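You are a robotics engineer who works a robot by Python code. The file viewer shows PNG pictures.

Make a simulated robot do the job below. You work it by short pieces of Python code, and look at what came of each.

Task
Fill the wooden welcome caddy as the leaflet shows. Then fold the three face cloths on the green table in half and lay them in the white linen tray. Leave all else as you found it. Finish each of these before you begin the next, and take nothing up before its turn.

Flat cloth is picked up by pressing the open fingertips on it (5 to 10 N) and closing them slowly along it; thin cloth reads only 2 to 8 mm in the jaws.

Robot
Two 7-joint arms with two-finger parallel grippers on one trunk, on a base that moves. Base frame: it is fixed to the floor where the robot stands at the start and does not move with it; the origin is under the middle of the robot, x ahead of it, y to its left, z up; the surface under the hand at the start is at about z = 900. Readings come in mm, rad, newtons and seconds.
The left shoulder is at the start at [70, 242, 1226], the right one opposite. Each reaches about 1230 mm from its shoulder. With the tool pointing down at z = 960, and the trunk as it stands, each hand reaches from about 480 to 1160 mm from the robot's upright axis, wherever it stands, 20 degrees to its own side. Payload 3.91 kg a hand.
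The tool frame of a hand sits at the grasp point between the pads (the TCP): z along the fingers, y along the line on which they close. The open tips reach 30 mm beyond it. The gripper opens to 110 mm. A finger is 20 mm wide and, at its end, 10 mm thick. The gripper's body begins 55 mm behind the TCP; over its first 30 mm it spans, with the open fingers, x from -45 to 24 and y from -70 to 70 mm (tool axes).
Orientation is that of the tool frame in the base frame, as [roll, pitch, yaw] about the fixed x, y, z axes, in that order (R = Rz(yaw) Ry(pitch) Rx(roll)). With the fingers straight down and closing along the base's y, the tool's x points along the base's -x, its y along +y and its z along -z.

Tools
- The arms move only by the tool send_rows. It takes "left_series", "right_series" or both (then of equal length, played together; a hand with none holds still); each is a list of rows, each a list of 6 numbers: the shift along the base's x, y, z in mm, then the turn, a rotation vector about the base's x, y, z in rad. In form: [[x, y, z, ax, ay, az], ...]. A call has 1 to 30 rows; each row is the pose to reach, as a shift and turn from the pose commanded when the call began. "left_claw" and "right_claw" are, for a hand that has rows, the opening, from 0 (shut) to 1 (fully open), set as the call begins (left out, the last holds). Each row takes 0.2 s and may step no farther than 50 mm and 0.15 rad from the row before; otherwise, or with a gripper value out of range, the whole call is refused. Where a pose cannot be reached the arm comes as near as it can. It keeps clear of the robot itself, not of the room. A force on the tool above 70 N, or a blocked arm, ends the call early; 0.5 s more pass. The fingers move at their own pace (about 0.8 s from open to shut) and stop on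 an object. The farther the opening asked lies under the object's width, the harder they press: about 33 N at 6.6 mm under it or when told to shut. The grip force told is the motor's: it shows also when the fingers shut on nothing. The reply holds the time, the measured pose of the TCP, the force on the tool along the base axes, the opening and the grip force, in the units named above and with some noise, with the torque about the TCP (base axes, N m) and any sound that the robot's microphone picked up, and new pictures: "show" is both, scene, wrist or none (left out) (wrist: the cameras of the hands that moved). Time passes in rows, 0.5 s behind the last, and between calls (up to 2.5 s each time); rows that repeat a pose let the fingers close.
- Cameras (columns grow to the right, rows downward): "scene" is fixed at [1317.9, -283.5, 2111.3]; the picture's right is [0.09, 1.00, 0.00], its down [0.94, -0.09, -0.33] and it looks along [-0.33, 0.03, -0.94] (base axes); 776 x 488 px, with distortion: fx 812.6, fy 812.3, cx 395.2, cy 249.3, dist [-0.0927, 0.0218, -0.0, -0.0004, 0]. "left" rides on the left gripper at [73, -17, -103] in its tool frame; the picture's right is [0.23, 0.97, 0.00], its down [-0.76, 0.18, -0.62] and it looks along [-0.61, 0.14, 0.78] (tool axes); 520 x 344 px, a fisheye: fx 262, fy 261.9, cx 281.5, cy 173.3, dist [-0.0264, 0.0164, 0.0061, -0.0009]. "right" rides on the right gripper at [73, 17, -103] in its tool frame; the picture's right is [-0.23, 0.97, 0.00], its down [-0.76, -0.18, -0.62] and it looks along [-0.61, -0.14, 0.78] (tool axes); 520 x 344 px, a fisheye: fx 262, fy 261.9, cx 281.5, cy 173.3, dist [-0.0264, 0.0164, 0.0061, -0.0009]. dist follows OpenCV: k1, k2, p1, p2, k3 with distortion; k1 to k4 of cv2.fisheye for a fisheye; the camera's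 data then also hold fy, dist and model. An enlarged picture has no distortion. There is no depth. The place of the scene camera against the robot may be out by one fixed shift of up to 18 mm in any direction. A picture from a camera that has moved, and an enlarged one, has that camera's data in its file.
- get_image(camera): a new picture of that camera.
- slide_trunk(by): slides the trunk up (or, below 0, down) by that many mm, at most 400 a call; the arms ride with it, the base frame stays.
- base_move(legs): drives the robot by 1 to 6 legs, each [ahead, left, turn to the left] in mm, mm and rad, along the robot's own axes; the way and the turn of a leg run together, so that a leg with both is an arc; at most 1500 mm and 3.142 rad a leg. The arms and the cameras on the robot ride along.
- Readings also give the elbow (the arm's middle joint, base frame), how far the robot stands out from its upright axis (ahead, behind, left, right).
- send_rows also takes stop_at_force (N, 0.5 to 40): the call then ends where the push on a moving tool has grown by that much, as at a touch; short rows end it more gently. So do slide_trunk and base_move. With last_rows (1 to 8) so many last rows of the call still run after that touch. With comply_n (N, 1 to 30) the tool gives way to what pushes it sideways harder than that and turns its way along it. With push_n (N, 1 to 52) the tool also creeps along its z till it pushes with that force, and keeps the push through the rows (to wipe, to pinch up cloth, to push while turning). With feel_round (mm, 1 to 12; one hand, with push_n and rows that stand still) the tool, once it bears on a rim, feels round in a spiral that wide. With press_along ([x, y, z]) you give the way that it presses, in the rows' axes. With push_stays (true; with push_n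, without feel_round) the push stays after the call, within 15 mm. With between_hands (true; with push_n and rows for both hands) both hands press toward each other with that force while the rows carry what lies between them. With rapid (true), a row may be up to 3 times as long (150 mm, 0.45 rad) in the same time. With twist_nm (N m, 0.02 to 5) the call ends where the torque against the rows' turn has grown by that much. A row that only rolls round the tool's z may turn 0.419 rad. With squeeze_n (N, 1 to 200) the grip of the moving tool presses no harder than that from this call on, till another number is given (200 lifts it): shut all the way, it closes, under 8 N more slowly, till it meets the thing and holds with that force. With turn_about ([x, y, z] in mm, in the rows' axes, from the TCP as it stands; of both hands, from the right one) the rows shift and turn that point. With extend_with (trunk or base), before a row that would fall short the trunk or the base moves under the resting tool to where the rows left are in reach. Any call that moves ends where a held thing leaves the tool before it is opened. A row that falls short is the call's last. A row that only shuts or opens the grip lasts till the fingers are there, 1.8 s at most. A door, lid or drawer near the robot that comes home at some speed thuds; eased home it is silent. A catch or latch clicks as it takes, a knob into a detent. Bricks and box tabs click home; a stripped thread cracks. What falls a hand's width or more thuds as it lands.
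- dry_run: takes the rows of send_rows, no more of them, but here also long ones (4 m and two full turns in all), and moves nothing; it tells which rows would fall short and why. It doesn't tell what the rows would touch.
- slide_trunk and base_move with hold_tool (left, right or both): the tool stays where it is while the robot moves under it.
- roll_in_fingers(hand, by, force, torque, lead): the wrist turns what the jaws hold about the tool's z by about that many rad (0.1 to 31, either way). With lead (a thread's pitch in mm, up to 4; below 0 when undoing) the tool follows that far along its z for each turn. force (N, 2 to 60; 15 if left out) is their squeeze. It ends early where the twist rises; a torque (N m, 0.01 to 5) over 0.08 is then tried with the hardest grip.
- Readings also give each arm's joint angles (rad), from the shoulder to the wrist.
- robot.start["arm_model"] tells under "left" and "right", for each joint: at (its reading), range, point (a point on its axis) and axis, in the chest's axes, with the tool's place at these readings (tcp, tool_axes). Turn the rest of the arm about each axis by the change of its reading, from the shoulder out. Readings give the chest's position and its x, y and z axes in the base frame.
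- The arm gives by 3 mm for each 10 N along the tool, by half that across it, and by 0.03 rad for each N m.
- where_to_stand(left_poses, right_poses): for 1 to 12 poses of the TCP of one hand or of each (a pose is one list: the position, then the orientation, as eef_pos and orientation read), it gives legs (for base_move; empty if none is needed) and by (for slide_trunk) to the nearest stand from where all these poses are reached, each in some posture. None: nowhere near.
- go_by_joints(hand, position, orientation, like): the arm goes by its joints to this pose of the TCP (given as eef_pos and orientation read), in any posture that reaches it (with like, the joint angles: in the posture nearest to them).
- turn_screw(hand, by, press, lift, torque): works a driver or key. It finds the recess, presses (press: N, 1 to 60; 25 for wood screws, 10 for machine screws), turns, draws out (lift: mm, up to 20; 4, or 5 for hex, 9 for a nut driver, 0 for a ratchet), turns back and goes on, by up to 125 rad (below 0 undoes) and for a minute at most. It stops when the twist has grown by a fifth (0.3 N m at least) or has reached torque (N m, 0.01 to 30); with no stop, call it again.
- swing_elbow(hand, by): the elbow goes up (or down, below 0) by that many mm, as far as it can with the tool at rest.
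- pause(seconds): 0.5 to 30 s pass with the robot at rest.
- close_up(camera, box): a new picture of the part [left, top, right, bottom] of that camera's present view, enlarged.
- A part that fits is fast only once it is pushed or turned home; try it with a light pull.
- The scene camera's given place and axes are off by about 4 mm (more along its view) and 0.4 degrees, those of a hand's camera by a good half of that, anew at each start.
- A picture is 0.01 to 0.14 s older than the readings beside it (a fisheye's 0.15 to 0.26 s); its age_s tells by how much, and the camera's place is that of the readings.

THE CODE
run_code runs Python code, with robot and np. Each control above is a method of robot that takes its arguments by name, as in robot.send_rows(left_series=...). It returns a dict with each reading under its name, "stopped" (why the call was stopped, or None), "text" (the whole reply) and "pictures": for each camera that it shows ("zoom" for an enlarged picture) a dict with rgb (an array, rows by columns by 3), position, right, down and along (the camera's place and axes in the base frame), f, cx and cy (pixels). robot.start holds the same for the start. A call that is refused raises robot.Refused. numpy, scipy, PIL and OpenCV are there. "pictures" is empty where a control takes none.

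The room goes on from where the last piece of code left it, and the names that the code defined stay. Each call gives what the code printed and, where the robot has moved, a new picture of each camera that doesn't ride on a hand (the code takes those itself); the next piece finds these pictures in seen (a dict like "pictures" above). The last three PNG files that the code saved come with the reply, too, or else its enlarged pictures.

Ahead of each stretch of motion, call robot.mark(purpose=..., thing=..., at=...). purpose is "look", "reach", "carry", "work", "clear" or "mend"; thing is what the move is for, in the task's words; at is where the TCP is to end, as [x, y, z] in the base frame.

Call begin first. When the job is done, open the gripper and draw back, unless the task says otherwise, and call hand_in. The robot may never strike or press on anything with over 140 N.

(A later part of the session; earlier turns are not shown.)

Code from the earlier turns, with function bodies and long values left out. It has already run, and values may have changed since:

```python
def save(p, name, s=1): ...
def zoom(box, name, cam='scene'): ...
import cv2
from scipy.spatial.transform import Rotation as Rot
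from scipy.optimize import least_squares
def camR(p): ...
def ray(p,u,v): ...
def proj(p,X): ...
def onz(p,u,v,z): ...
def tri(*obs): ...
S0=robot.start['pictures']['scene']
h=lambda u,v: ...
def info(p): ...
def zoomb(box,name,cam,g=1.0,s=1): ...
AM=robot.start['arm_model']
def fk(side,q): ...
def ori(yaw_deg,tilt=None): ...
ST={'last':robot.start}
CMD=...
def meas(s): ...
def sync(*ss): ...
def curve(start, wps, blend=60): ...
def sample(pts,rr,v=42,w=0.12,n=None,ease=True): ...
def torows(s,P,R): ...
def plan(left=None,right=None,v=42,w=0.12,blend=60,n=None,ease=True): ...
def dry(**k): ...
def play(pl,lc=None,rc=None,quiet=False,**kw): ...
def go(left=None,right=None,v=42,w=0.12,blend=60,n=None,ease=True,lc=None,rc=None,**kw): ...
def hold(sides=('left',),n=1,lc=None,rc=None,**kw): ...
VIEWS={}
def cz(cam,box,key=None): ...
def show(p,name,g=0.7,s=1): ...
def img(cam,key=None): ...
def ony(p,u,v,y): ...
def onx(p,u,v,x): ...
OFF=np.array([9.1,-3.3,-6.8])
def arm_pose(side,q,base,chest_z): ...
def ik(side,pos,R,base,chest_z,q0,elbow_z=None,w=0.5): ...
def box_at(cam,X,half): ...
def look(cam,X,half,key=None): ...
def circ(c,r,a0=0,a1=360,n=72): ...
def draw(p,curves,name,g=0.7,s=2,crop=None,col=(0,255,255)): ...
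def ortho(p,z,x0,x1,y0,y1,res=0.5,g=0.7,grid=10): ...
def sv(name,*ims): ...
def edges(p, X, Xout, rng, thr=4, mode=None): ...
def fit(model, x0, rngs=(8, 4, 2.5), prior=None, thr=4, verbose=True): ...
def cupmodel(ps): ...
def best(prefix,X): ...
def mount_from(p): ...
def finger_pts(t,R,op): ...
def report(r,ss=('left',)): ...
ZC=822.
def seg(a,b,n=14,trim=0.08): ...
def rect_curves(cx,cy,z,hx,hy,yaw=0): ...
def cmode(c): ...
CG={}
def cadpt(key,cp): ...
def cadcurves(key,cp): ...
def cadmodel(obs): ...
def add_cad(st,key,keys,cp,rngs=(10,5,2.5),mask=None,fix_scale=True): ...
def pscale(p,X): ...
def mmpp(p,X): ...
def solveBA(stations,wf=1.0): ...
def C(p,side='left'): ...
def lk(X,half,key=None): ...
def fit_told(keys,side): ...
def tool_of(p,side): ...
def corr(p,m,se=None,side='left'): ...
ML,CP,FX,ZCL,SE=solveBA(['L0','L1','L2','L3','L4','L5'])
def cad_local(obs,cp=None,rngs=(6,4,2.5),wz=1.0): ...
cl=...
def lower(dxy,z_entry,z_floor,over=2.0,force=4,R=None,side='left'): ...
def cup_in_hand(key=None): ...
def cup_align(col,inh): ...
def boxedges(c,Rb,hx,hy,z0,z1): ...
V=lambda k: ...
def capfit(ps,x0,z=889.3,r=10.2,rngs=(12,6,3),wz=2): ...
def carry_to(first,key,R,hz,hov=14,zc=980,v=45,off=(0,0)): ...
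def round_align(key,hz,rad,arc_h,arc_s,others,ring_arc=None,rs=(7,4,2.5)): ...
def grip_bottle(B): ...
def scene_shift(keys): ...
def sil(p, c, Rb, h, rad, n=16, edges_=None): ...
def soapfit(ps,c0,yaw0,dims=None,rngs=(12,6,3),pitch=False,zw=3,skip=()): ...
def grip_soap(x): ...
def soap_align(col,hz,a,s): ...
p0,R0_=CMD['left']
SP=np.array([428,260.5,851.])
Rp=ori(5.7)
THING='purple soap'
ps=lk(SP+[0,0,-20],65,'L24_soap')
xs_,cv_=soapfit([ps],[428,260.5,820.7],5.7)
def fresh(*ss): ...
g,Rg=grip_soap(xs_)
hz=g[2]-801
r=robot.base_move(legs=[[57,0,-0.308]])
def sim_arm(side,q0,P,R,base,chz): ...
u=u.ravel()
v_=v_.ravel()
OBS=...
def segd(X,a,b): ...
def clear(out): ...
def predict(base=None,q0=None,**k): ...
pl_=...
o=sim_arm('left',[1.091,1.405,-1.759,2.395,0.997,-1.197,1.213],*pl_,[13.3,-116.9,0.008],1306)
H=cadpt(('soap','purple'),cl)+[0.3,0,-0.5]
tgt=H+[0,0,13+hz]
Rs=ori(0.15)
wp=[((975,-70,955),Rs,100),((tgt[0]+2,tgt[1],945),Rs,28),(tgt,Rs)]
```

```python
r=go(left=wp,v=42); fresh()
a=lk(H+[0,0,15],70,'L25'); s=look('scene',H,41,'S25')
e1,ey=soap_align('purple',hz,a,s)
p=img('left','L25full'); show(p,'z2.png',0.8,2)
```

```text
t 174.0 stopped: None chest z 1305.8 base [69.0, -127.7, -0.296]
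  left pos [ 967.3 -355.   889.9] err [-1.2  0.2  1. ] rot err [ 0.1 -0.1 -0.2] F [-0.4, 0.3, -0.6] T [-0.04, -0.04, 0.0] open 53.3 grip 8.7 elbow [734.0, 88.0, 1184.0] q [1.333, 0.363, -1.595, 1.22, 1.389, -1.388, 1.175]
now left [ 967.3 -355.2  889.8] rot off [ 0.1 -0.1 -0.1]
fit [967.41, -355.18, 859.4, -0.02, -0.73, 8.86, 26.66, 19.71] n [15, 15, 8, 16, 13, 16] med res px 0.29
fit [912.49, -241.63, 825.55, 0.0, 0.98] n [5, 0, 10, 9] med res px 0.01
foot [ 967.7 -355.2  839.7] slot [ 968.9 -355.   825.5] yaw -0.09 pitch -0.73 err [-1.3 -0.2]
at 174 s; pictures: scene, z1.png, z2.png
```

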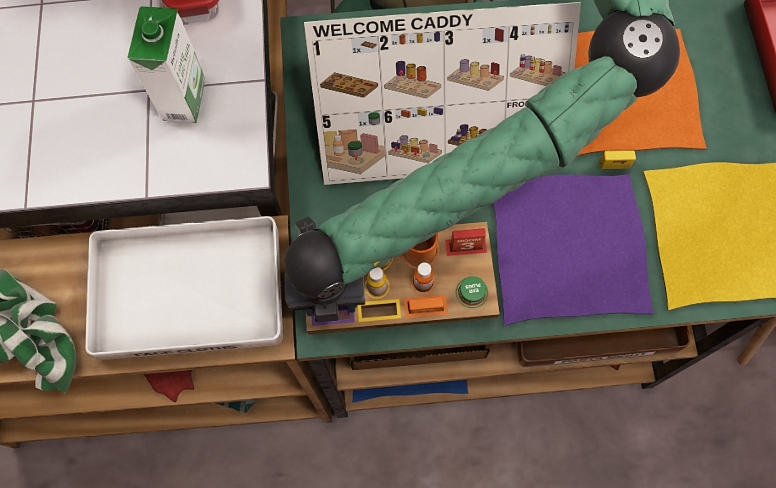

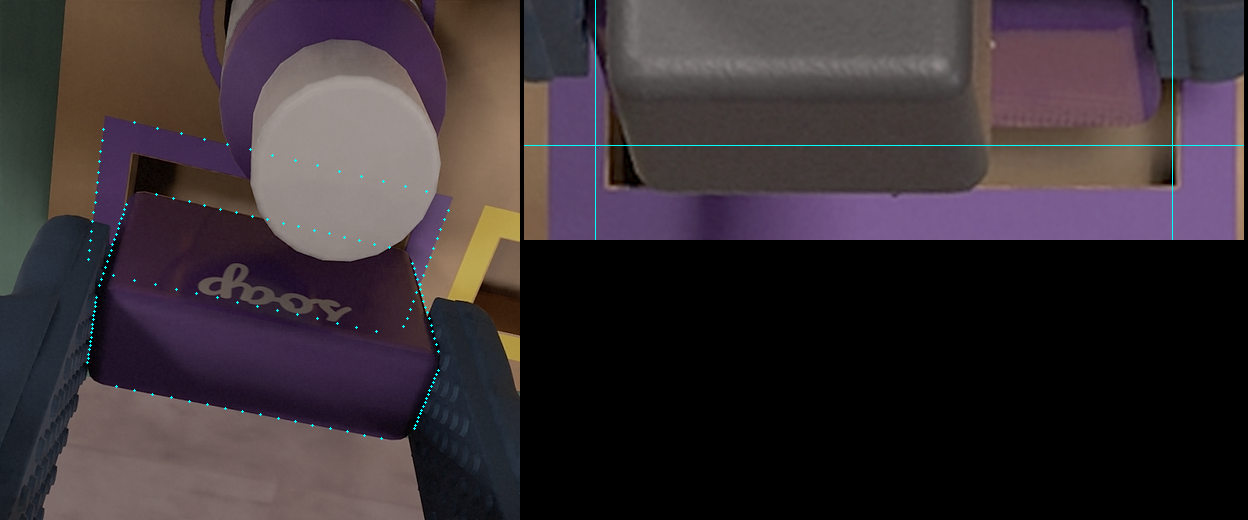

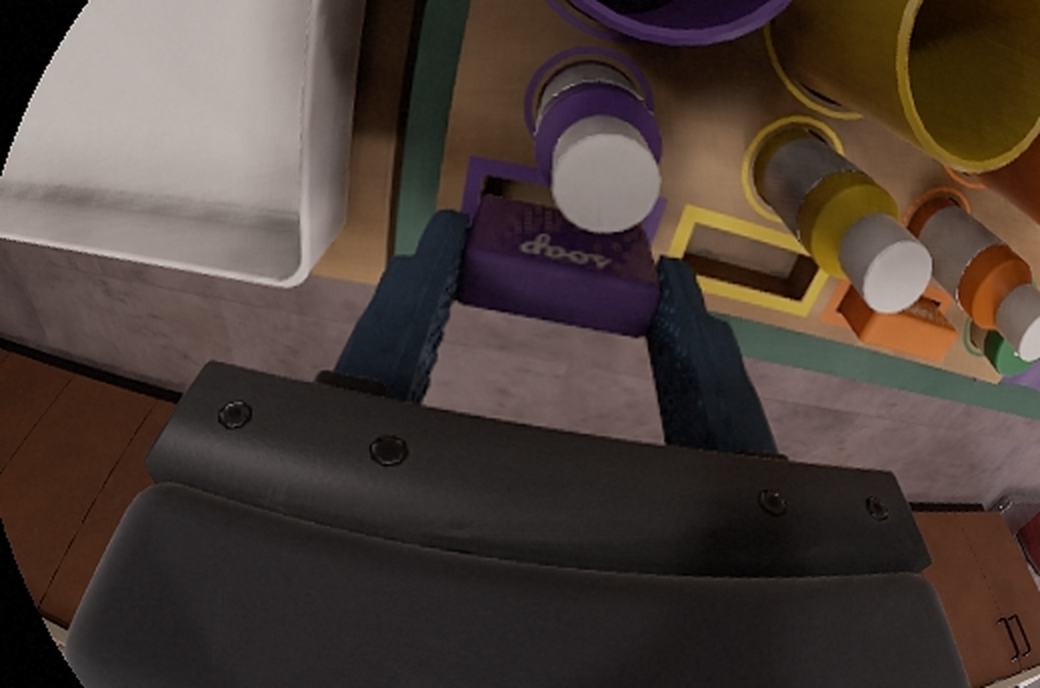

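```python
cz('left',[0,0,200,160],'L25_tray'); cz('left',[100,90,200,170],'L25_tray2')
r=lower([0.9,0.0],825.8+hz,808.8+hz,over=1.8); fresh()
p0,R0_=CMD['left']; print('foot z',p0[2]-hz); assert p0[2]-hz<810.5
SY=np.array([735.3,154,851.]); Ry=ori(-3.5)
wp=[(p0+[0,0,82],R0_,22),((955,-40,950),None,110),(SY+[20,-5,90],Ry,35),(SY+[0,0,48],Ry)]
predict(left=wp); assert dry(left=wp)
robot.mark(purpose='clear',thing='purple soap',at=list(p0+[0,0,80]))
r=hold(lc=72,quiet=True)
THING='yellow soap'; robot.mark(purpose='reach',thing=THING,at=list(SY))
r=go(left=wp,v=47); fresh()
ps=lk(SY+[0,0,-20],65,'L26_soap')
xs_,cv_=soapfit([ps],[735.3,154,820.7],-3.5); draw(ps,cv_[0],'z1.png',s=1.5)
```

```text
t 176.0 stopped: None chest z 1305.8 base [69.0, -127.7, -0.296]
  left pos [ 968.6 -355.2  859.1] err [ 0.4 -0.   0.9] rot err [-0.1 -0.  -0. ] F [-0.6, 0.9, 2.8] T [-0.06, -0.02, -0.01] open 53.3 grip 9.5 elbow [729.0, 82.0, 1166.0] q [1.3, 0.347, -1.595, 1.185, 1.368, -1.36, 1.157]
now left [ 968.6 -355.3  859. ] rot off [-0.1  0.   0. ]
foot z 808.8945997815638
left end elbow [ 475.  554. 1260.] q [1.23, 1.41, -1.65, 2.14, 1.29, -1.25, 1.01] limit margin [1.6, 0.76, 0.91, 0.37, 1.44, 0.56, 1.82] clear(upper,fore,hand) {'leaflet': [69, 110, 36], 'counter': [522, 210, 117], 'caddy': [280, 115, 12]}
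dry 19 rows: every row is in reach
t 181.5 stopped: None chest z 1305.1 base [69.0, -127.7, -0.296]
  left pos [735.2 155.1 898.5] err [-0.1  1.1 -0.5] rot err [ 0.2 -0.   0.1] F [-0.4, 0.2, 0.0] T [-0.01, -0.04, -0.01] open 72.4 grip 0.0 elbow [473.0, 555.0, 1258.0] q [1.21, 1.4, -1.632, 2.135, 1.278, -1.253, 1.021]
now left [735.2 155.  898.4] rot off [ 0.1 -0.1  0.1]
fit [734.95, 153.81, 820.66, -3.74, -0.0, 8.86, 26.66, 19.7] n [16, 16, 16, 16, 16, 16] med res px 0.03
at 181 s; pictures: scene, z1.png
```

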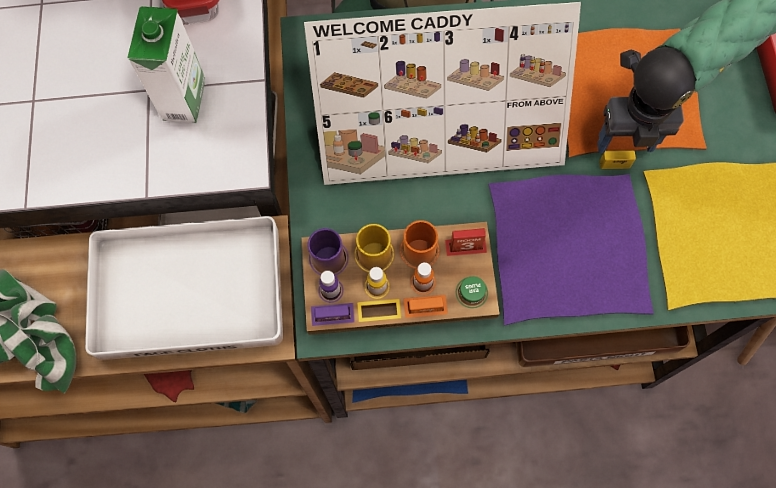

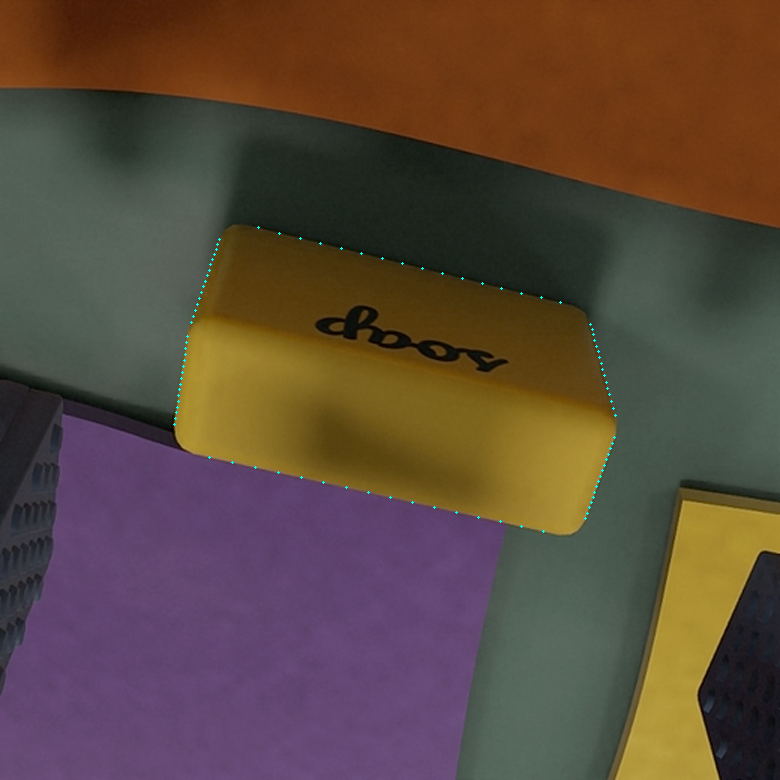

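```python
g,Rg=grip_soap(xs_); hz=g[2]-801
H=cadpt(('soap','yellow'),cl)+[0.5,0.3,-0.5]; tgt=H+[0,0,13+hz]; Rs=ori(0.15)
wp=[(g+[0,0,70],Rg,35),((968,-30,950),Rs,110),((tgt[0]+2,tgt[1],942),Rs,25),(tgt,Rs)]
predict(left=wp); assert dry(left=wp); robot.mark(purpose='carry',thing=THING,at=list(tgt-[0,0,30]))
r=go(left=wp,v=44); fresh()
a=lk(H+[0,0,15],70,'L27'); s=look('scene',H,41,'S27')
e1,ey=soap_align('yellow',hz,a,s)
```

```text
t 184.5 stopped: None chest z 1306.2 base [69.0, -127.7, -0.296]
  left pos [735.2 153.7 850.9] err [ 0.3 -0.1 -0.1] rot err [-0.3  0.2  0. ] F [-0.3, 0.2, -0.1] T [-0.02, -0.03, 0.02] open 53.3 grip 9.2 elbow [485.9, 545.0, 1246.0] q [1.175, 1.365, -1.684, 2.086, 1.236, -1.176, 1.025]
now left [735.2 153.5 850.9] rot off [-0.3  0.2  0. ]
left end elbow [ 734.  158. 1179.] q [1.32, 0.5, -1.58, 1.34, 1.38, -1.39, 1.16] limit margin [1.6, 0.9, 0.89, 0.37, 1.44, 0.57, 1.84] clear(upper,fore,hand) {'leaflet': [90, 97, 27], 'caddy': [332, 128, 12]}
dry 17 rows: every row is in reach
t 188.8 stopped: None chest z 1305.7 base [69.0, -127.7, -0.296]
  left pos [ 968.5 -279.3  888. ] err [-0.1  0.4 -0.6] rot err [ 0.1 -0.1 -0.2] F [-0.3, 0.2, -0.5] T [-0.01, -0.03, 0.0] open 53.3 grip 9.3 elbow [729.0, 159.0, 1185.0] q [1.325, 0.494, -1.592, 1.337, 1.381, -1.381, 1.159]
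now left [ 968.4 -279.3  887.9] rot off [ 0.1 -0.1 -0.2]
fit [968.2, -279.3, 857.74, -0.04, -0.32, 8.86, 26.66, 19.7] n [14, 13, 8, 16, 12, 16] med res px 0.34
fit [912.59, -240.4, 824.51, 0.0, 0.98] n [4, 0, 10, 9] med res px 0.02
foot [ 968.3 -279.3  838. ] slot [ 968.9 -278.5  824.5] yaw -0.12 pitch -0.32 err [-0.6 -0.8]
at 189 s; pictures: scene, z1.png
```

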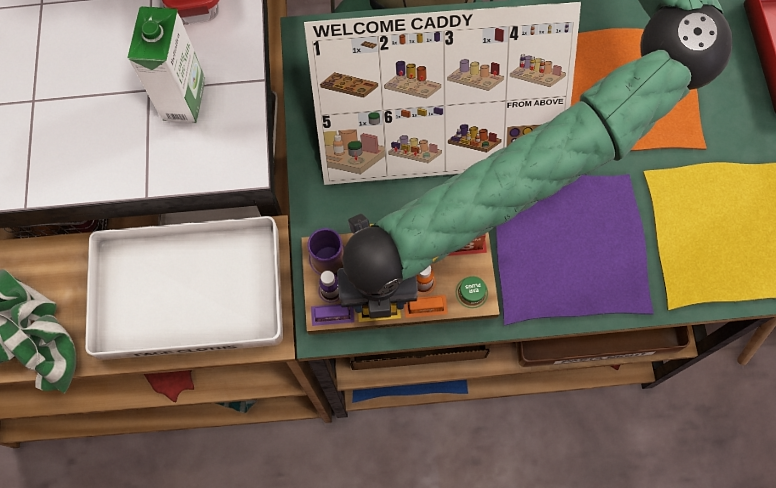

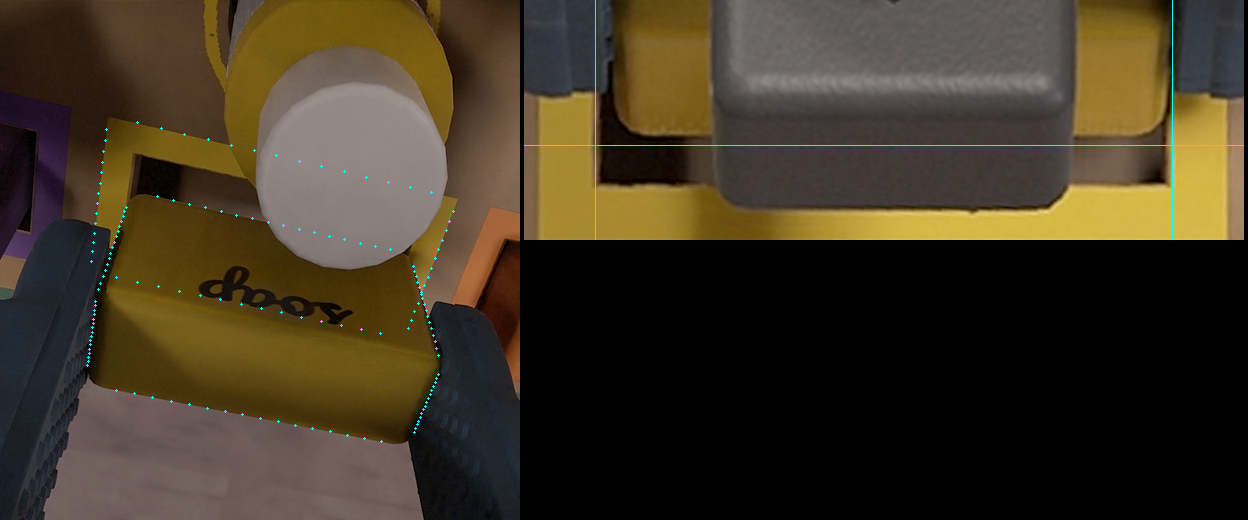

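```python
r=lower([0.1,0.1],825.8+hz,808.8+hz,over=1.8); fresh()
p0,R0_=CMD['left']; print('foot z',p0[2]-hz)
# scene camera calibration
cpm=cl+[0.5,0.2,-0.5,0,0]
OB=[]
for k,gk in CG.items(): OB.append((cadpt(k,cpm),proj(S0,[gk[0],gk[1],ZC])[0],1))
for n,X in {'orFL':(721,337.3),'yelBR':(755,212.3),'purBL':(759.5,186.3),'orFR':(717.2,83.3),'purFL':(1012,179.4),'purBR':(755.2,-68.2)}.items():
    OB.append((np.r_[FX[n],ZCL],proj(S0,[*X,801])[0],0.6))
def scorr(p,x):
    q=dict(p); q['position']=np.array(p['position'])+x[:3]; q['right'],q['down'],q['along']=Rot.from_rotvec(x[3:]*1e-3).apply(camR(p)); return q
f=lambda x:np.r_[np.concatenate([(proj(scorr(S0,x),X)[0]-uv)*w/0.3 for X,uv,w in OB]),x[:3]/10,x[3:]/5]
s_=least_squares(f,np.zeros(6)); XS=s_.x; print('scene corr',XS,'res px',np.round(s_.fun[:-6]*0.3,1))
def C(p,side='left'):
    c=p.get('cam','scene'); return corr(p,ML) if c=='left' else scorr(p,XS) if c=='scene' else p
def sk(X,half,key=None): return C(look('scene',X,half,key))
st=C(cz('scene',[70,205,310,356],'S_tray')); rt=cz('right',[200,90,400,220],'R_tray'); show(rt,'z3.png',1.0,1.5)
for zz in (850,):
    sv('z1.png',ortho(st,zz,760,1040,-790,-420,0.5,g=1.2),ortho(V('L25_tray'),zz,760,1040,-790,-420,0.5,g=1.0))
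    sv('z2.png',ortho(V('L17'),zz,760,1040,-790,-420,0.5,g=1.0),ortho(rt,zz,760,1040,-790,-420,0.5,g=1.3))
```

```text
t 191.6 stopped: None chest z 1305.7 base [69.0, -127.7, -0.296]
  left pos [ 967.7 -280.   858.6] err [-0.8 -0.8  0.7] rot err [ 0. -0. -0.] F [-0.4, 0.1, -0.6] T [-0.01, -0.03, 0.0] open 53.3 grip 9.1 elbow [725.0, 154.0, 1169.0] q [1.292, 0.482, -1.593, 1.309, 1.36, -1.354, 1.15]
now left [ 967.7 -280.   858.4] rot off [ 0. -0. -0.]
foot z 808.5097654574761
scene corr [ -7.5   4.2 -18.7  -3.6   2.3   1.7] res px [ 0.1  0.1  0.1  0.   0.  -0.   0.   0.   0.  -0.   0.  -0.   0.  -0.   0.  -0.  -0.  -0.1 -0.  -0.1  0.  -0.  -0.2 -0.2 -0.1 -0.2 -0.2 -0.2 -0.3
 -0.   0.2  1.   0.1 -0. ]
at 192 s; pictures: scene, z3.png, z1.png, z2.png
```

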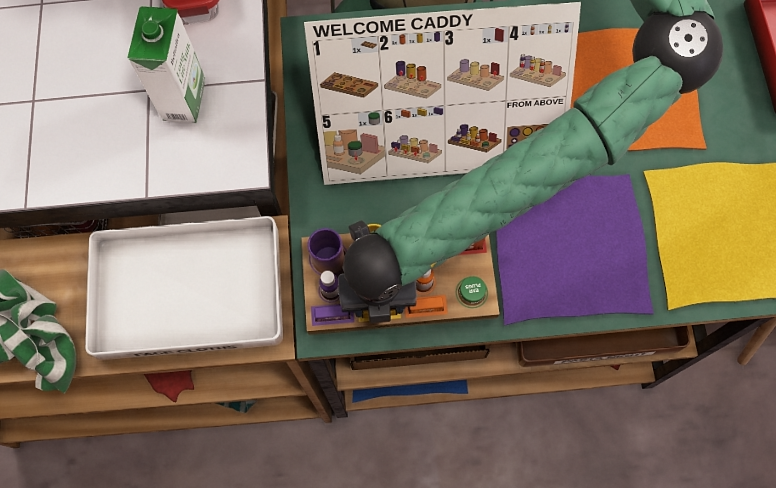

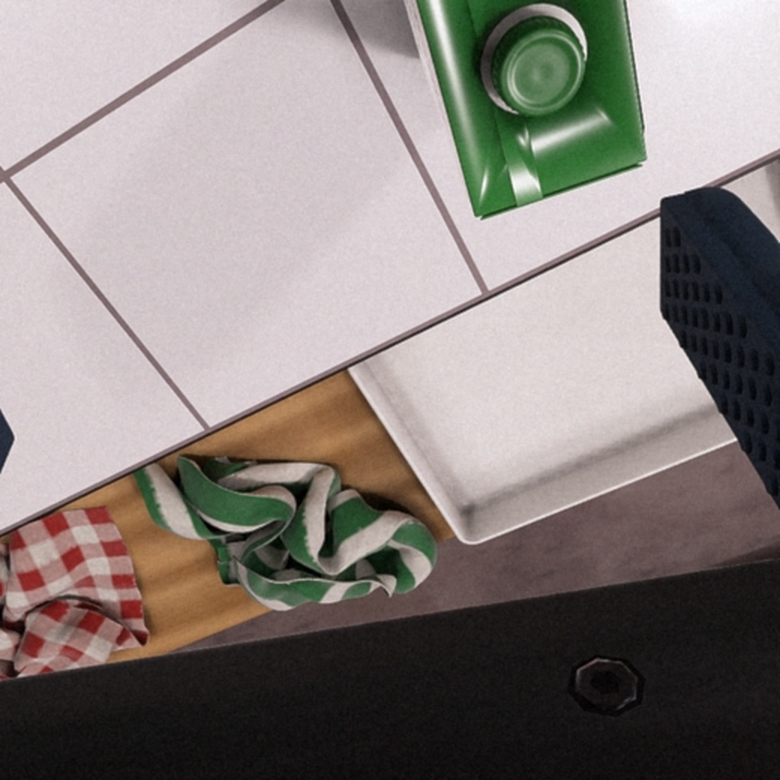

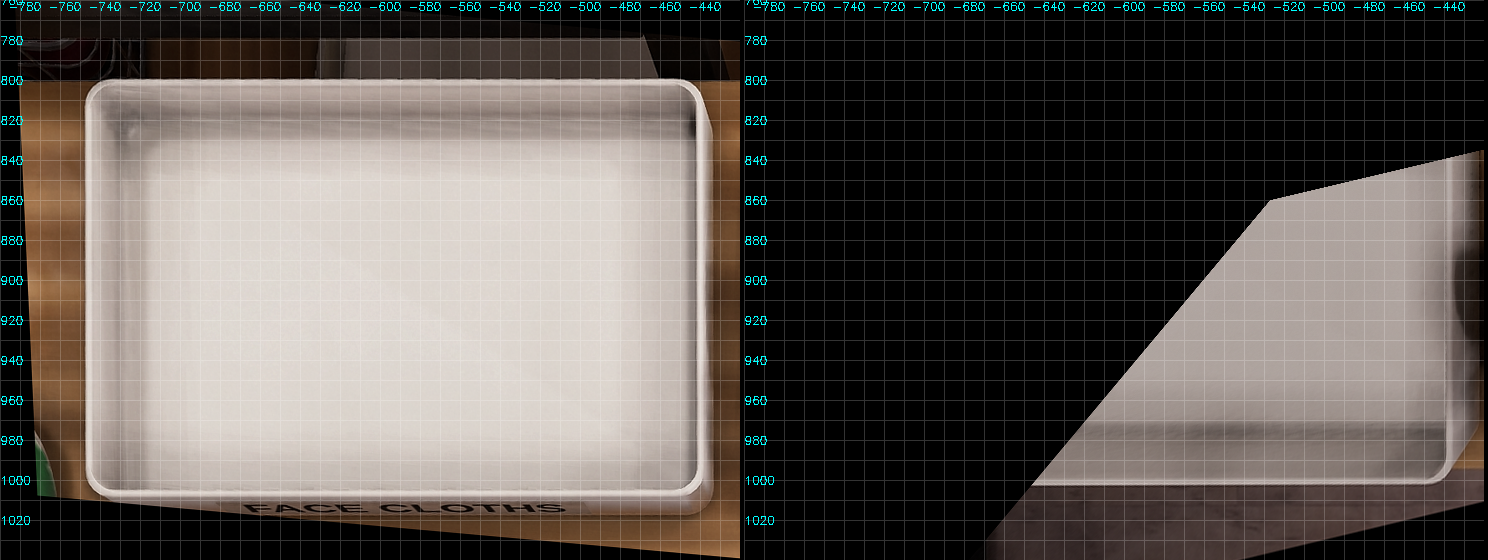

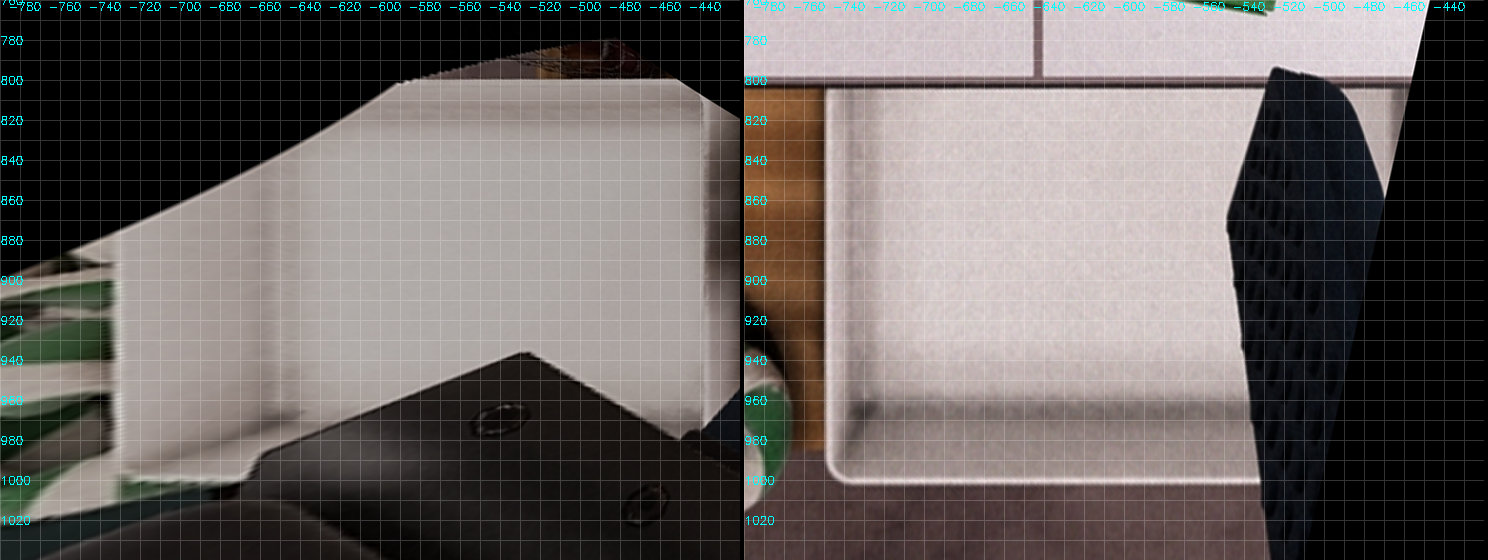

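```python
S1c=C(dict(VIEWS['S1'],cam='scene'))
o=ortho(S1c,805,430,1040,-100,470,0.7,g=0.9,grid=20); sv('z1.png',o)
def cloth_mask(im,col):
    hsv=cv2.cvtColor(im,cv2.COLOR_RGB2HSV); h,s_,v=[hsv[...,i].astype(int) for i in range(3)]
    return {'purple':(h>125)&(h<155)&(s_>60),'yellow':(h>19)&(h<33)&(s_>120),'orange':(h>6)&(h<18)&(s_>140)}[col]
o0=ortho(S1c,805,430,1040,-100,470,1.0,g=1,grid=0)
m=cloth_mask(o0,'purple')
for y in (-60,-45,-30,50,130,145,160): xs=np.where(m[310:,y+100])[0]+740; print('purple y',y,xs.min(),xs.max(),(xs.min()+xs.max())/2)
ys=np.where(m[879-430])[0]-100; print('purple y range at mid',ys.min(),ys.max())
m=cloth_mask(o0,'yellow')
for y in (215,230,245,320,365): xs=np.where(m[290:,y+100])[0]+720; print('yellow y',y,xs.min(),xs.max(),(xs.min()+xs.max())/2)
ys=np.where(m[879-430])[0]-100; print('yellow y range at mid',ys.min(),ys.max())
m=cloth_mask(o0,'orange')
for x in (480,500,580,670,690): ys=np.where(m[x-430,:450])[0]-100; print('orange x',x,ys.min(),ys.max())
xs=np.where(m[:,300])[0]+430; print('orange x range',xs.min(),xs.max()); print(FX)
RL=ori(-90); RR=ori(90)
wl=[(p0+[0,0,80],R0_,22),((950,-40,955),None,100),((879,145,935),RL,30),((879,145,838),RL)]
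wr=[((780,-560,1230),None,120),((860,-250,1100),RR,120),((879,-45,960),RR,40),((879,-45,838),RR)]
res=predict(left=wl,right=wr)
```

```text
purple y -60 753 1003 878.0
purple y -45 754 1001 877.5
purple y -30 754 999 876.5
purple y 50 748 1002 875.0
purple y 130 756 1005 880.5
purple y 145 758 1007 882.5
purple y 160 757 1009 883.0
purple y range at mid -74 179
yellow y 215 752 1004 878.0
yellow y 230 752 1002 877.0
yellow y 245 752 1000 876.0
yellow y 320 747 1003 875.0
yellow y 365 750 1002 876.0
yellow y range at mid 199 414
orange x 480 131 331
orange x 500 126 332
orange x 580 105 335
orange x 670 -96 325
orange x 690 -70 324
orange x range 457 1039
{'orFL': array([719.4, 324.5]), 'yelBR': array([753.1, 202.2]), 'purBL': array([757.2, 176.3]), 'yelBL': array([756.8, 451.8]), 'orFR': array([716.3,  74.7]), 'purFL': array([1009.1,  170.1]), 'purBR': array([753.7, -72.9]), 'purFR': array([1006. ,  -78.9])}
left end elbow [ 563.  488. 1227.] q [1.25, 1.2, -1.7, 1.76, 1.37, -1.18, -0.67] limit margin [1.59, 0.89, 0.87, 0.68, 1.43, 0.57, 1.83] clear(upper,fore,hand) {'leaflet': [83, 142, 111], 'caddy': [325, 110, 11]}
right end elbow [ 574. -433. 1108.] q [1.2, -0.11, -1.59, 1.14, 1.22, -1.44, -0.58] limit margin [1.43, 0.29, 0.98, 0.41, 1.1, 0.1, 2.03] clear(upper,fore,hand) {'leaflet': [19, -6, 93], 'carton': [5, 12, 110], 'caddy': [282, 85, 20]}
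at 192 s; pictures: z1.png
```

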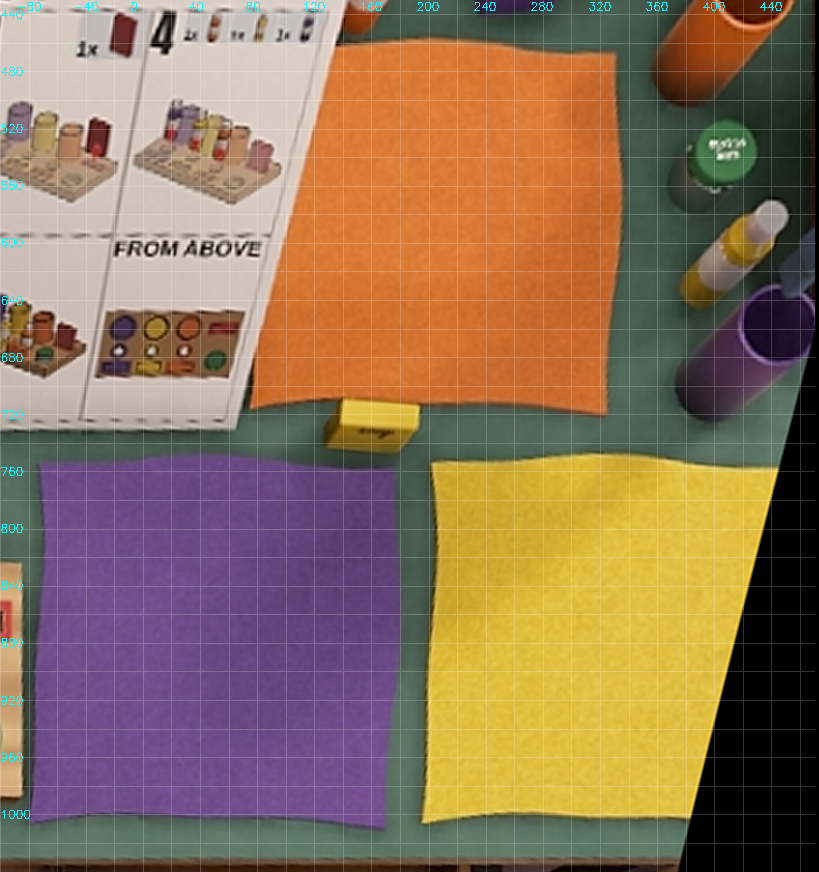

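```python
def swing(side,q,by,base,chz):
    q=np.array(q,float); t0,R0m,pts=arm_pose(side,q,base,chz); z0=pts[3][2]
    for k in np.linspace(0,1,8)[1:]:
        q,e,pts=ik(side,t0,Rot.from_matrix(R0m),base,chz,q,z0+by*k,w=0.05)
    return q
def simseq(side,q,start,wps,base,chz,label):
    P,R=sample(*curve(start,wps)); out=sim_arm(side,q,P,R,base,chz); Q=np.array([o[0] for o in out]); lo,hi=np.array(AM[side]['range']).T
    err=max(np.linalg.norm(o[2]-p) for o,p in zip(out,P))
    print(' ',label,side,'elbow',out[-1][1][3].round(),'margin',np.round(np.minimum(Q-lo,hi-Q).min(0),2).tolist(),'err %.0f'%err,clear(out))
    return Q[-1],(P[-1],R[len(P)-1])
rl=ST['last']; base=rl['robot x, y, heading']; chz=rl['chest position'][2]
for by in (120,220):
    print('right swing',by)
    q=swing('right',rl['right_joint angles'],by,base,chz); print(np.round(q,2))
    q,st_=simseq('right',q,CMD['right'],wr,base,chz,'purple')
    q,st_=simseq('right',q,st_,[((879,-45,1060),RR),((850,-689,1060),RR),((815,-689,940),RR),((950,-689,845),RR)],base,chz,'tray')
for by in (0,80):
    print('left swing',by)
    q=swing('left',rl['left_joint angles'],by,base,chz)
    q,st_=simseq('left',q,CMD['left'],wl,base,chz,'purple')
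    q,st_=simseq('left',q,st_,[((879,145,1060),RL),((850,-499,1060),RL),((815,-499,940),RL),((950,-499,845),RL)],base,chz,'tray')
```

```text
right swing 120
[ 2.1  1.2 -1.9  2.1  1.9 -1.6  0.9]
  purple right elbow [ 604. -421. 1211.] margin [0.83, 0.25, 0.63, 0.41, 0.98, 0.37, 2.1] err 0 {'leaflet': [89, 72, 93], 'carton': [76, 83, 110], 'caddy': [332, 88, 20]}
  tray right elbow [ 480. -726. 1216.] margin [1.28, 0.25, 0.65, 0.89, 1.16, 0.63, 1.6] err 0 {'leaflet': [101, 83, 95], 'carton': [81, 34, 112], 'counter': [251, 131, 11], 'caddy': [340, 105, 32]}
right swing 220
[ 2.5  1.1 -2.4  2.1  2.  -1.4  0.9]
  purple right elbow [ 612. -395. 1267.] margin [0.45, 0.19, 0.22, 0.41, 0.86, 0.58, 2.18] err 0 {'leaflet': [135, 110, 93], 'carton': [135, 142, 110], 'caddy': [372, 88, 20]}
  tray right elbow [ 495. -715. 1253.] margin [1.11, 0.2, 0.41, 0.89, 0.95, 0.77, 1.58] err 0 {'leaflet': [148, 121, 95], 'carton': [107, 40, 112], 'counter': [288, 139, 11], 'caddy': [383, 105, 32]}
left swing 0
  purple left elbow [ 563.  488. 1227.] margin [1.59, 0.89, 0.87, 0.68, 1.43, 0.57, 1.84] err 0 {'leaflet': [85, 144, 111], 'caddy': [327, 115, 11]}
  tray left elbow [ 713.  -69. 1160.] margin [1.47, 0.47, 0.88, 0.6, 1.34, 0.46, 2.33] err 0 {'leaflet': [56, 103, 113], 'carton': [397, 128, 110], 'counter': [386, 147, 11], 'caddy': [230, 108, 33]}
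left swing 80
  purple left elbow [ 584.  475. 1275.] margin [1.33, 0.86, 0.52, 0.68, 1.24, 0.76, 1.82] err 0 {'leaflet': [137, 192, 111], 'caddy': [374, 115, 11]}
  tray left elbow [ 720.  -81. 1205.] margin [1.19, 0.45, 0.53, 0.6, 1.16, 0.61, 2.34] err 0 {'leaflet': [92, 136, 113], 'carton': [394, 128, 110], 'counter': [405, 153, 11], 'caddy': [267, 114, 33]}
at 192 s; pictures: none, as the robot has not moved
```

```python
robot.mark(purpose='clear',thing='yellow soap',at=list(p0+[0,0,80]))
r=hold(lc=61,quiet=True)
robot.mark(purpose='reach',thing='purple face cloth',at=[880,50,835])
r=robot.swing_elbow(hand='right',by=200); report(r,('left','right')); fresh('left','right')
p0,R0_=CMD['left']
PL=np.array([882.5,146,838.]); PR=np.array([878.5,-42,838.]); yw=-1.2
RL=ori(-90+yw); RR=ori(90+yw)
wl=[(p0+[0,0,85],R0_,18),((955,-40,960),None,100),(PL+[0,0,100],RL,35),(PL+[0,0,50],RL)]
wr=[((790,-570,1225),None,130),((865,-270,1100),None,120),(PR+[0,0,125],RR,45),(PR+[0,0,50],RR)]
res=predict(left=wl,right=wr)
pl=plan(left=wl,right=wr); print('min hand gap',np.linalg.norm(pl['left'][0]-pl['right'][0],axis=1).round())
dry(left=wl,right=wr)
```

```text
t 195.5 stopped: None chest z 1306.6 base [69.0, -127.7, -0.296]
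  left pos [ 968.6 -280.4  857.8] err [ 0.9 -0.4 -0.6] rot err [0.1 0.1 0. ] F [-0.6, 0.2, -0.1] T [-0.02, -0.06, 0.0] open 61.5 grip 0.0 elbow [727.0, 152.0, 1173.0] q [1.302, 0.476, -1.613, 1.302, 1.372, -1.344, 1.148]
  right pos [ 558.8 -634.7 1289.8] err [-0.7 -1.  -0.3] rot err [ 0.1 -0.1  0.1] F [0.4, 0.3, 0.3] T [-0.05, 0.05, 0.0] open 110.0 grip 0.2 elbow [113.0, -877.0, 1513.0] q [2.47, 1.079, -2.262, 2.126, 1.962, -1.487, 0.89]
now left [ 968.6 -280.5  857.8] rot off [0.1 0.  0. ]
now right [ 558.7 -634.7 1289.7] rot off [ 0.  -0.1  0.1]
left end elbow [ 557.  496. 1246.] q [1.32, 1.23, -1.69, 1.8, 1.4, -1.25, -0.69] limit margin [1.57, 0.89, 0.88, 0.69, 1.42, 0.57, 1.83] clear(upper,fore,hand) {'leaflet': [86, 145, 127], 'caddy': [327, 111, 12]}
right end elbow [ 612. -409. 1291.] q [1.58, -0.19, -2.06, 1.19, 1.77, -1.12, -0.52] limit margin [0.53, 0.22, 0.31, 0.42, 0.89, 0.54, 2.15] clear(upper,fore,hand) {'leaflet': [160, 134, 107], 'carton': [145, 152, 112], 'caddy': [393, 136, 45]}
min hand gap [669. 615. 563. 537. 516. 494. 471. 447. 423. 400. 378. 355. 332. 310. 288. 266. 245. 225. 205. 188. 186. 188. 188.]
dry 23 rows: every row is in reach
at 195 s; pictures: scene
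```

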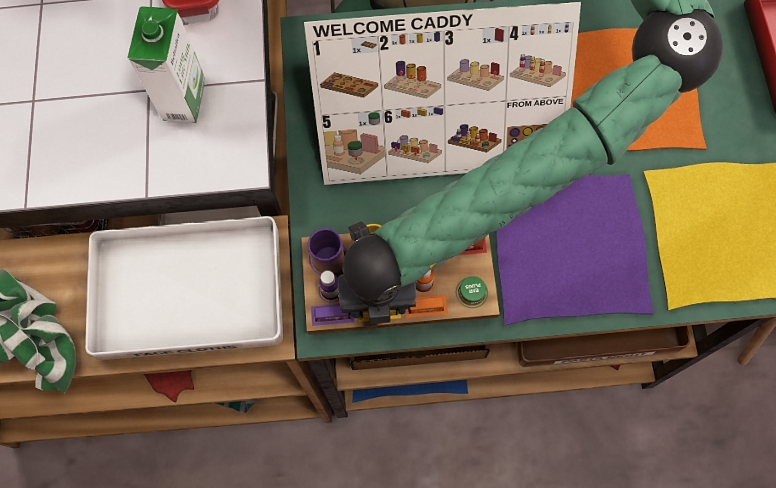

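```python
r=go(left=wl,right=wr,v=45,rc=60); fresh('left','right')
show(cz('scene',[295,205,505,337]),'z1.png',0.85)
pL=img('left','L30'); pR=img('right','R30'); sv('z2.png',draw(pL,[],None,s=1.5),draw(pR,[],None,g=0.9,s=1.5))
```

```text
t 201.2 stopped: None chest z 1305.0 base [69.0, -127.7, -0.296]
  left pos [883.2 146.1 889. ] err [0.7 0.1 1. ] rot err [-0.2 -0.   0.3] F [-0.3, 0.2, 0.2] T [-0.01, -0.03, 0.0] open 61.5 grip 0.1 elbow [553.0, 497.0, 1246.0] q [1.314, 1.22, -1.67, 1.806, 1.393, -1.257, -0.67]
  right pos [879.2 -41.4 888. ] err [0.7 0.6 0. ] rot err [ 0.   0.2 -0.3] F [0.6, 0.6, 0.0] T [-0.08, 0.08, 0.01] open 59.6 grip 0.1 elbow [604.0, -419.0, 1289.0] q [1.569, -0.161, -2.03, 1.211, 1.737, -1.138, -0.506]
now left [883.3 146.1 888.8] rot off [-0.2  0.   0.3]
now right [878.9 -41.2 888.1] rot off [ 0.1  0.4 -0.2]
at 201 s; pictures: scene, z1.png, z2.png
```

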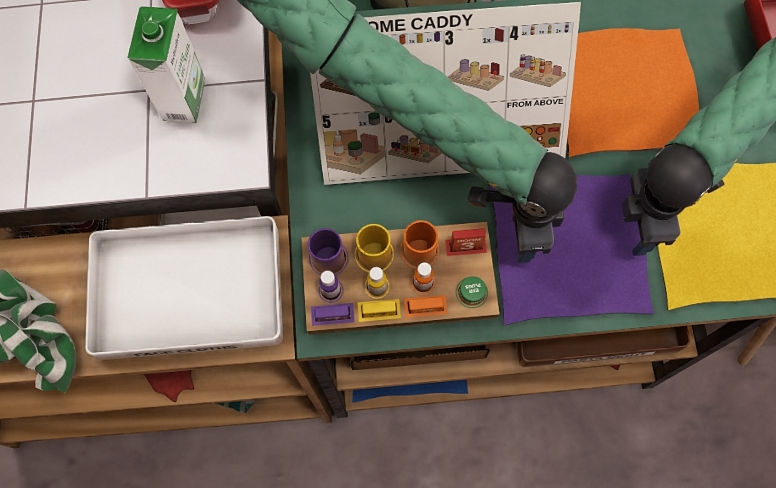

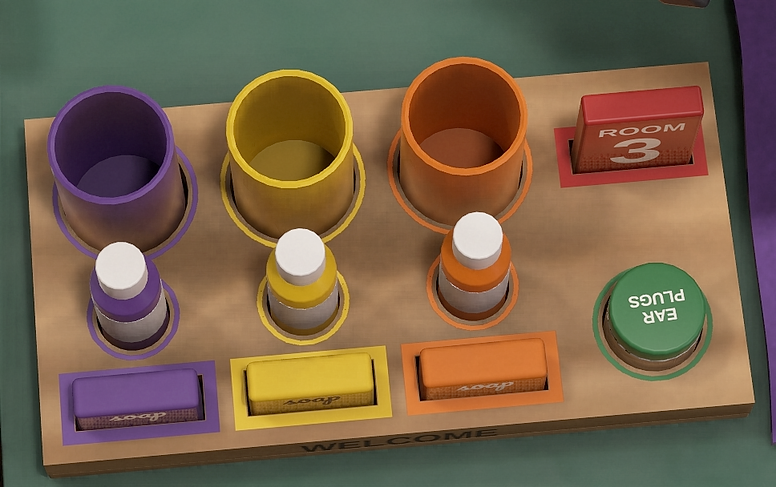

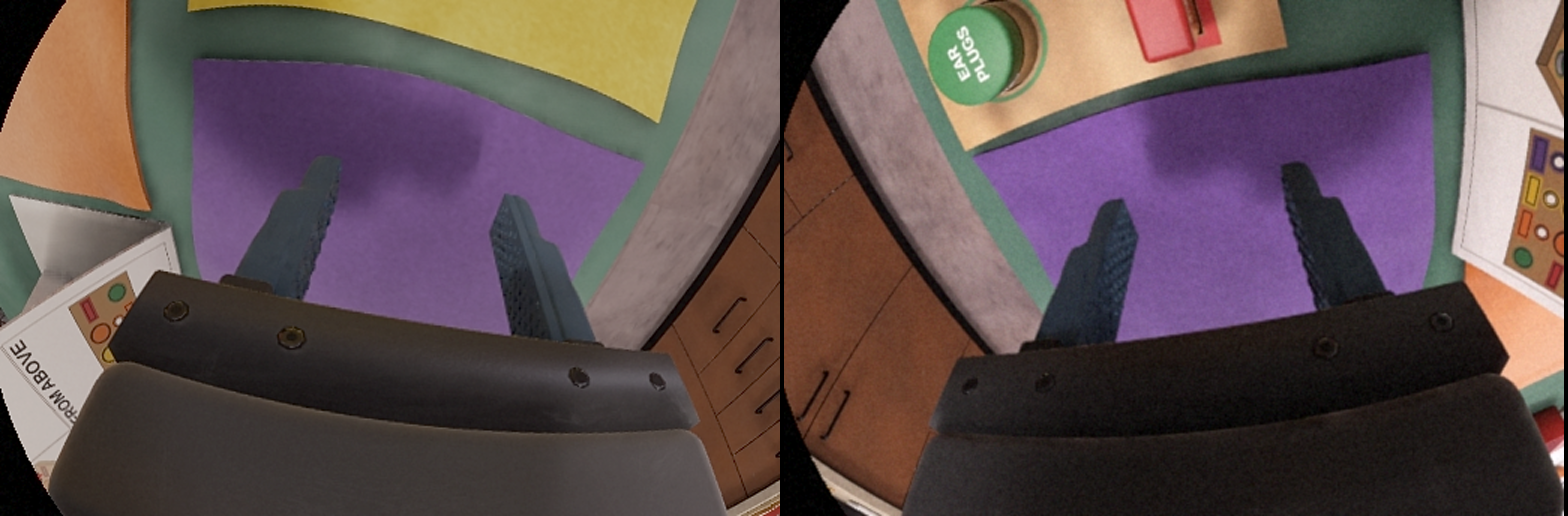

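```python
sync('left','right'); B=('left','right')
r=go(left=[(PL,RL)],right=[(PR,RR)],v=22); sync()
robot.mark(purpose='work',thing='purple face cloth',at=[880,50,833])
r=hold(B,n=4,push_n=7); print(r['text'])
```

```text
t 203.0 stopped: None chest z 1305.7 base [69.0, -127.7, -0.296]
  left pos [881.7 146.7 837.4] err [-0.8  0.7 -0.6] rot err [ 0.2  0.2 -0.2] F [-0.4, 0.3, 0.0] T [-0.04, -0.04, 0.0] open 61.5 grip 0.1 elbow [561.0, 487.0, 1229.0] q [1.255, 1.189, -1.688, 1.763, 1.353, -1.194, -0.674]
  right pos [878.4 -41.  838.4] err [-0.1  1.   0.4] rot err [-0.1 -0.1  0.3] F [0.2, 0.6, 0.0] T [-0.09, 0.02, 0.0] open 59.6 grip 0.1 elbow [603.0, -408.0, 1259.0] q [1.513, -0.182, -2.068, 1.162, 1.709, -1.094, -0.522]
t 204.0 stopped: None chest z 1306.0 base [69.0, -127.7, -0.296]
  left pos [881.6 146.3 833.7] err [-0.1 -0.4 -3.7] rot err [-0.  -0.1 -0. ] F [-1.1, 0.0, 5.7] T [-0.01, -0.04, 0.0] open 61.5 grip 0.1 elbow [563.0, 486.0, 1227.0] q [1.248, 1.183, -1.688, 1.754, 1.353, -1.185, -0.677]
  right pos [878.1 -41.3 833.6] err [-0.3 -0.3 -4.8] rot err [ 0.1 -0.1 -0.1] F [0.7, 1.5, 6.7] T [-0.05, 0.05, -0.02] open 59.6 grip 0.1 elbow [602.0, -406.0, 1253.0] q [1.503, -0.183, -2.068, 1.152, 1.703, -1.093, -0.527]
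clock: 204.0
left_eef_pos: [881.6, 146.3, 833.7]
left_orientation: [-3.14, -0.004, 1.546]
left_force: [-1.1, 0.0, 5.7]
left_mean force: [-0.86, 0.12, 3.02]
left_ft_torque: [-0.01, -0.04, 0.0]
left_opening: 61.5
left_finger_force: 0.1
left_joint angles: [1.248, 1.183, -1.688, 1.754, 1.353, -1.185, -0.677]
left_elbow: [563.0, 486.0, 1227.0]
right_eef_pos: [878.1, -41.3, 833.6]
right_orientation: [-3.138, 0.0, -1.588]
right_force: [0.7, 1.5, 6.7]
right_mean force: [0.61, 0.68, 2.52]
right_ft_torque: [-0.05, 0.05, -0.02]
right_opening: 59.6
right_finger_force: 0.1
right_joint angles: [1.503, -0.183, -2.068, 1.152, 1.703, -1.093, -0.527]
right_elbow: [602.0, -406.0, 1253.0]
left joints allow a turn about the tool's z of: [2.269, -3.665]
right joints allow a turn about the tool's z of: [3.665, -2.443]
trunk travel left (down, up): [-751.0, 189.0]
robot x, y, heading: [69.0, -127.7, -0.296]
stands out: [810.0, 270.0, 820.0, 320.0]
chest position: [80.4, -122.6, 1306.0]
chest axes: [[0.9563, -0.2923, -0.0085], [0.2923, 0.9563, -0.0052], [0.0097, 0.0025, 0.9999]]
at 204 s; pictures: scene
```

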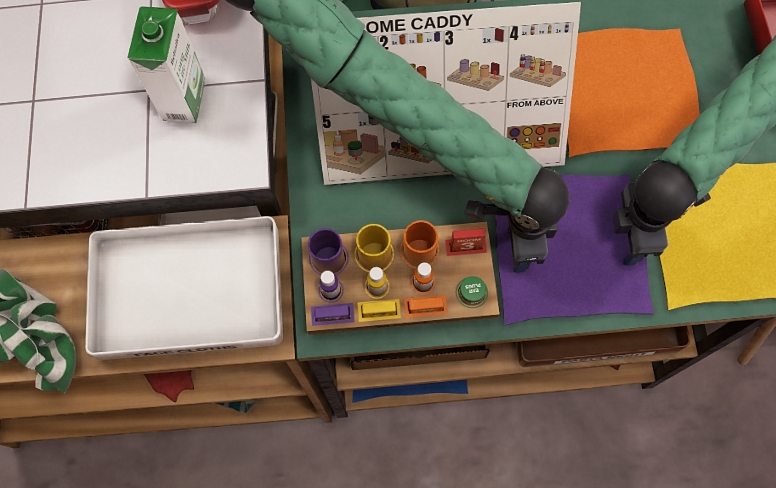

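```python
sync()
r=hold(B,n=8,lc=0,rc=0,push_n=7,squeeze_n=20); sync()
def views(X=None,half=90,n='z'):
    pL=img('left'); pR=img('right'); sv(n+'2.png',draw(pL,[],None,s=1.5),draw(pR,[],None,g=0.9,s=1.5))
    if X is not None: s=sk(X,half); show(s,n+'1.png',0.85); return s
views([880,50,820],95);
```

```text
t 208.3 stopped: None chest z 1305.7 base [69.0, -127.7, -0.296]
  left pos [881.8 145.6 833.5] err [ 0.2 -0.7 -0.2] rot err [-0.1  0.   0.1] F [-2.1, -0.4, 6.9] T [0.02, -0.01, 0.03] open 5.0 grip 19.1 elbow [563.0, 485.0, 1226.0] q [1.244, 1.183, -1.684, 1.754, 1.353, -1.187, -0.675]
  right pos [877.8 -41.3 833.4] err [-0.3  0.  -0.2] rot err [-0.2  0.2  0.1] F [0.2, 1.0, 7.8] T [-0.06, 0.08, 0.01] open 4.8 grip 18.0 elbow [602.0, -406.0, 1252.0] q [1.499, -0.183, -2.063, 1.15, 1.7, -1.1, -0.531]
at 208 s; pictures: scene, z2.png, z1.png
```

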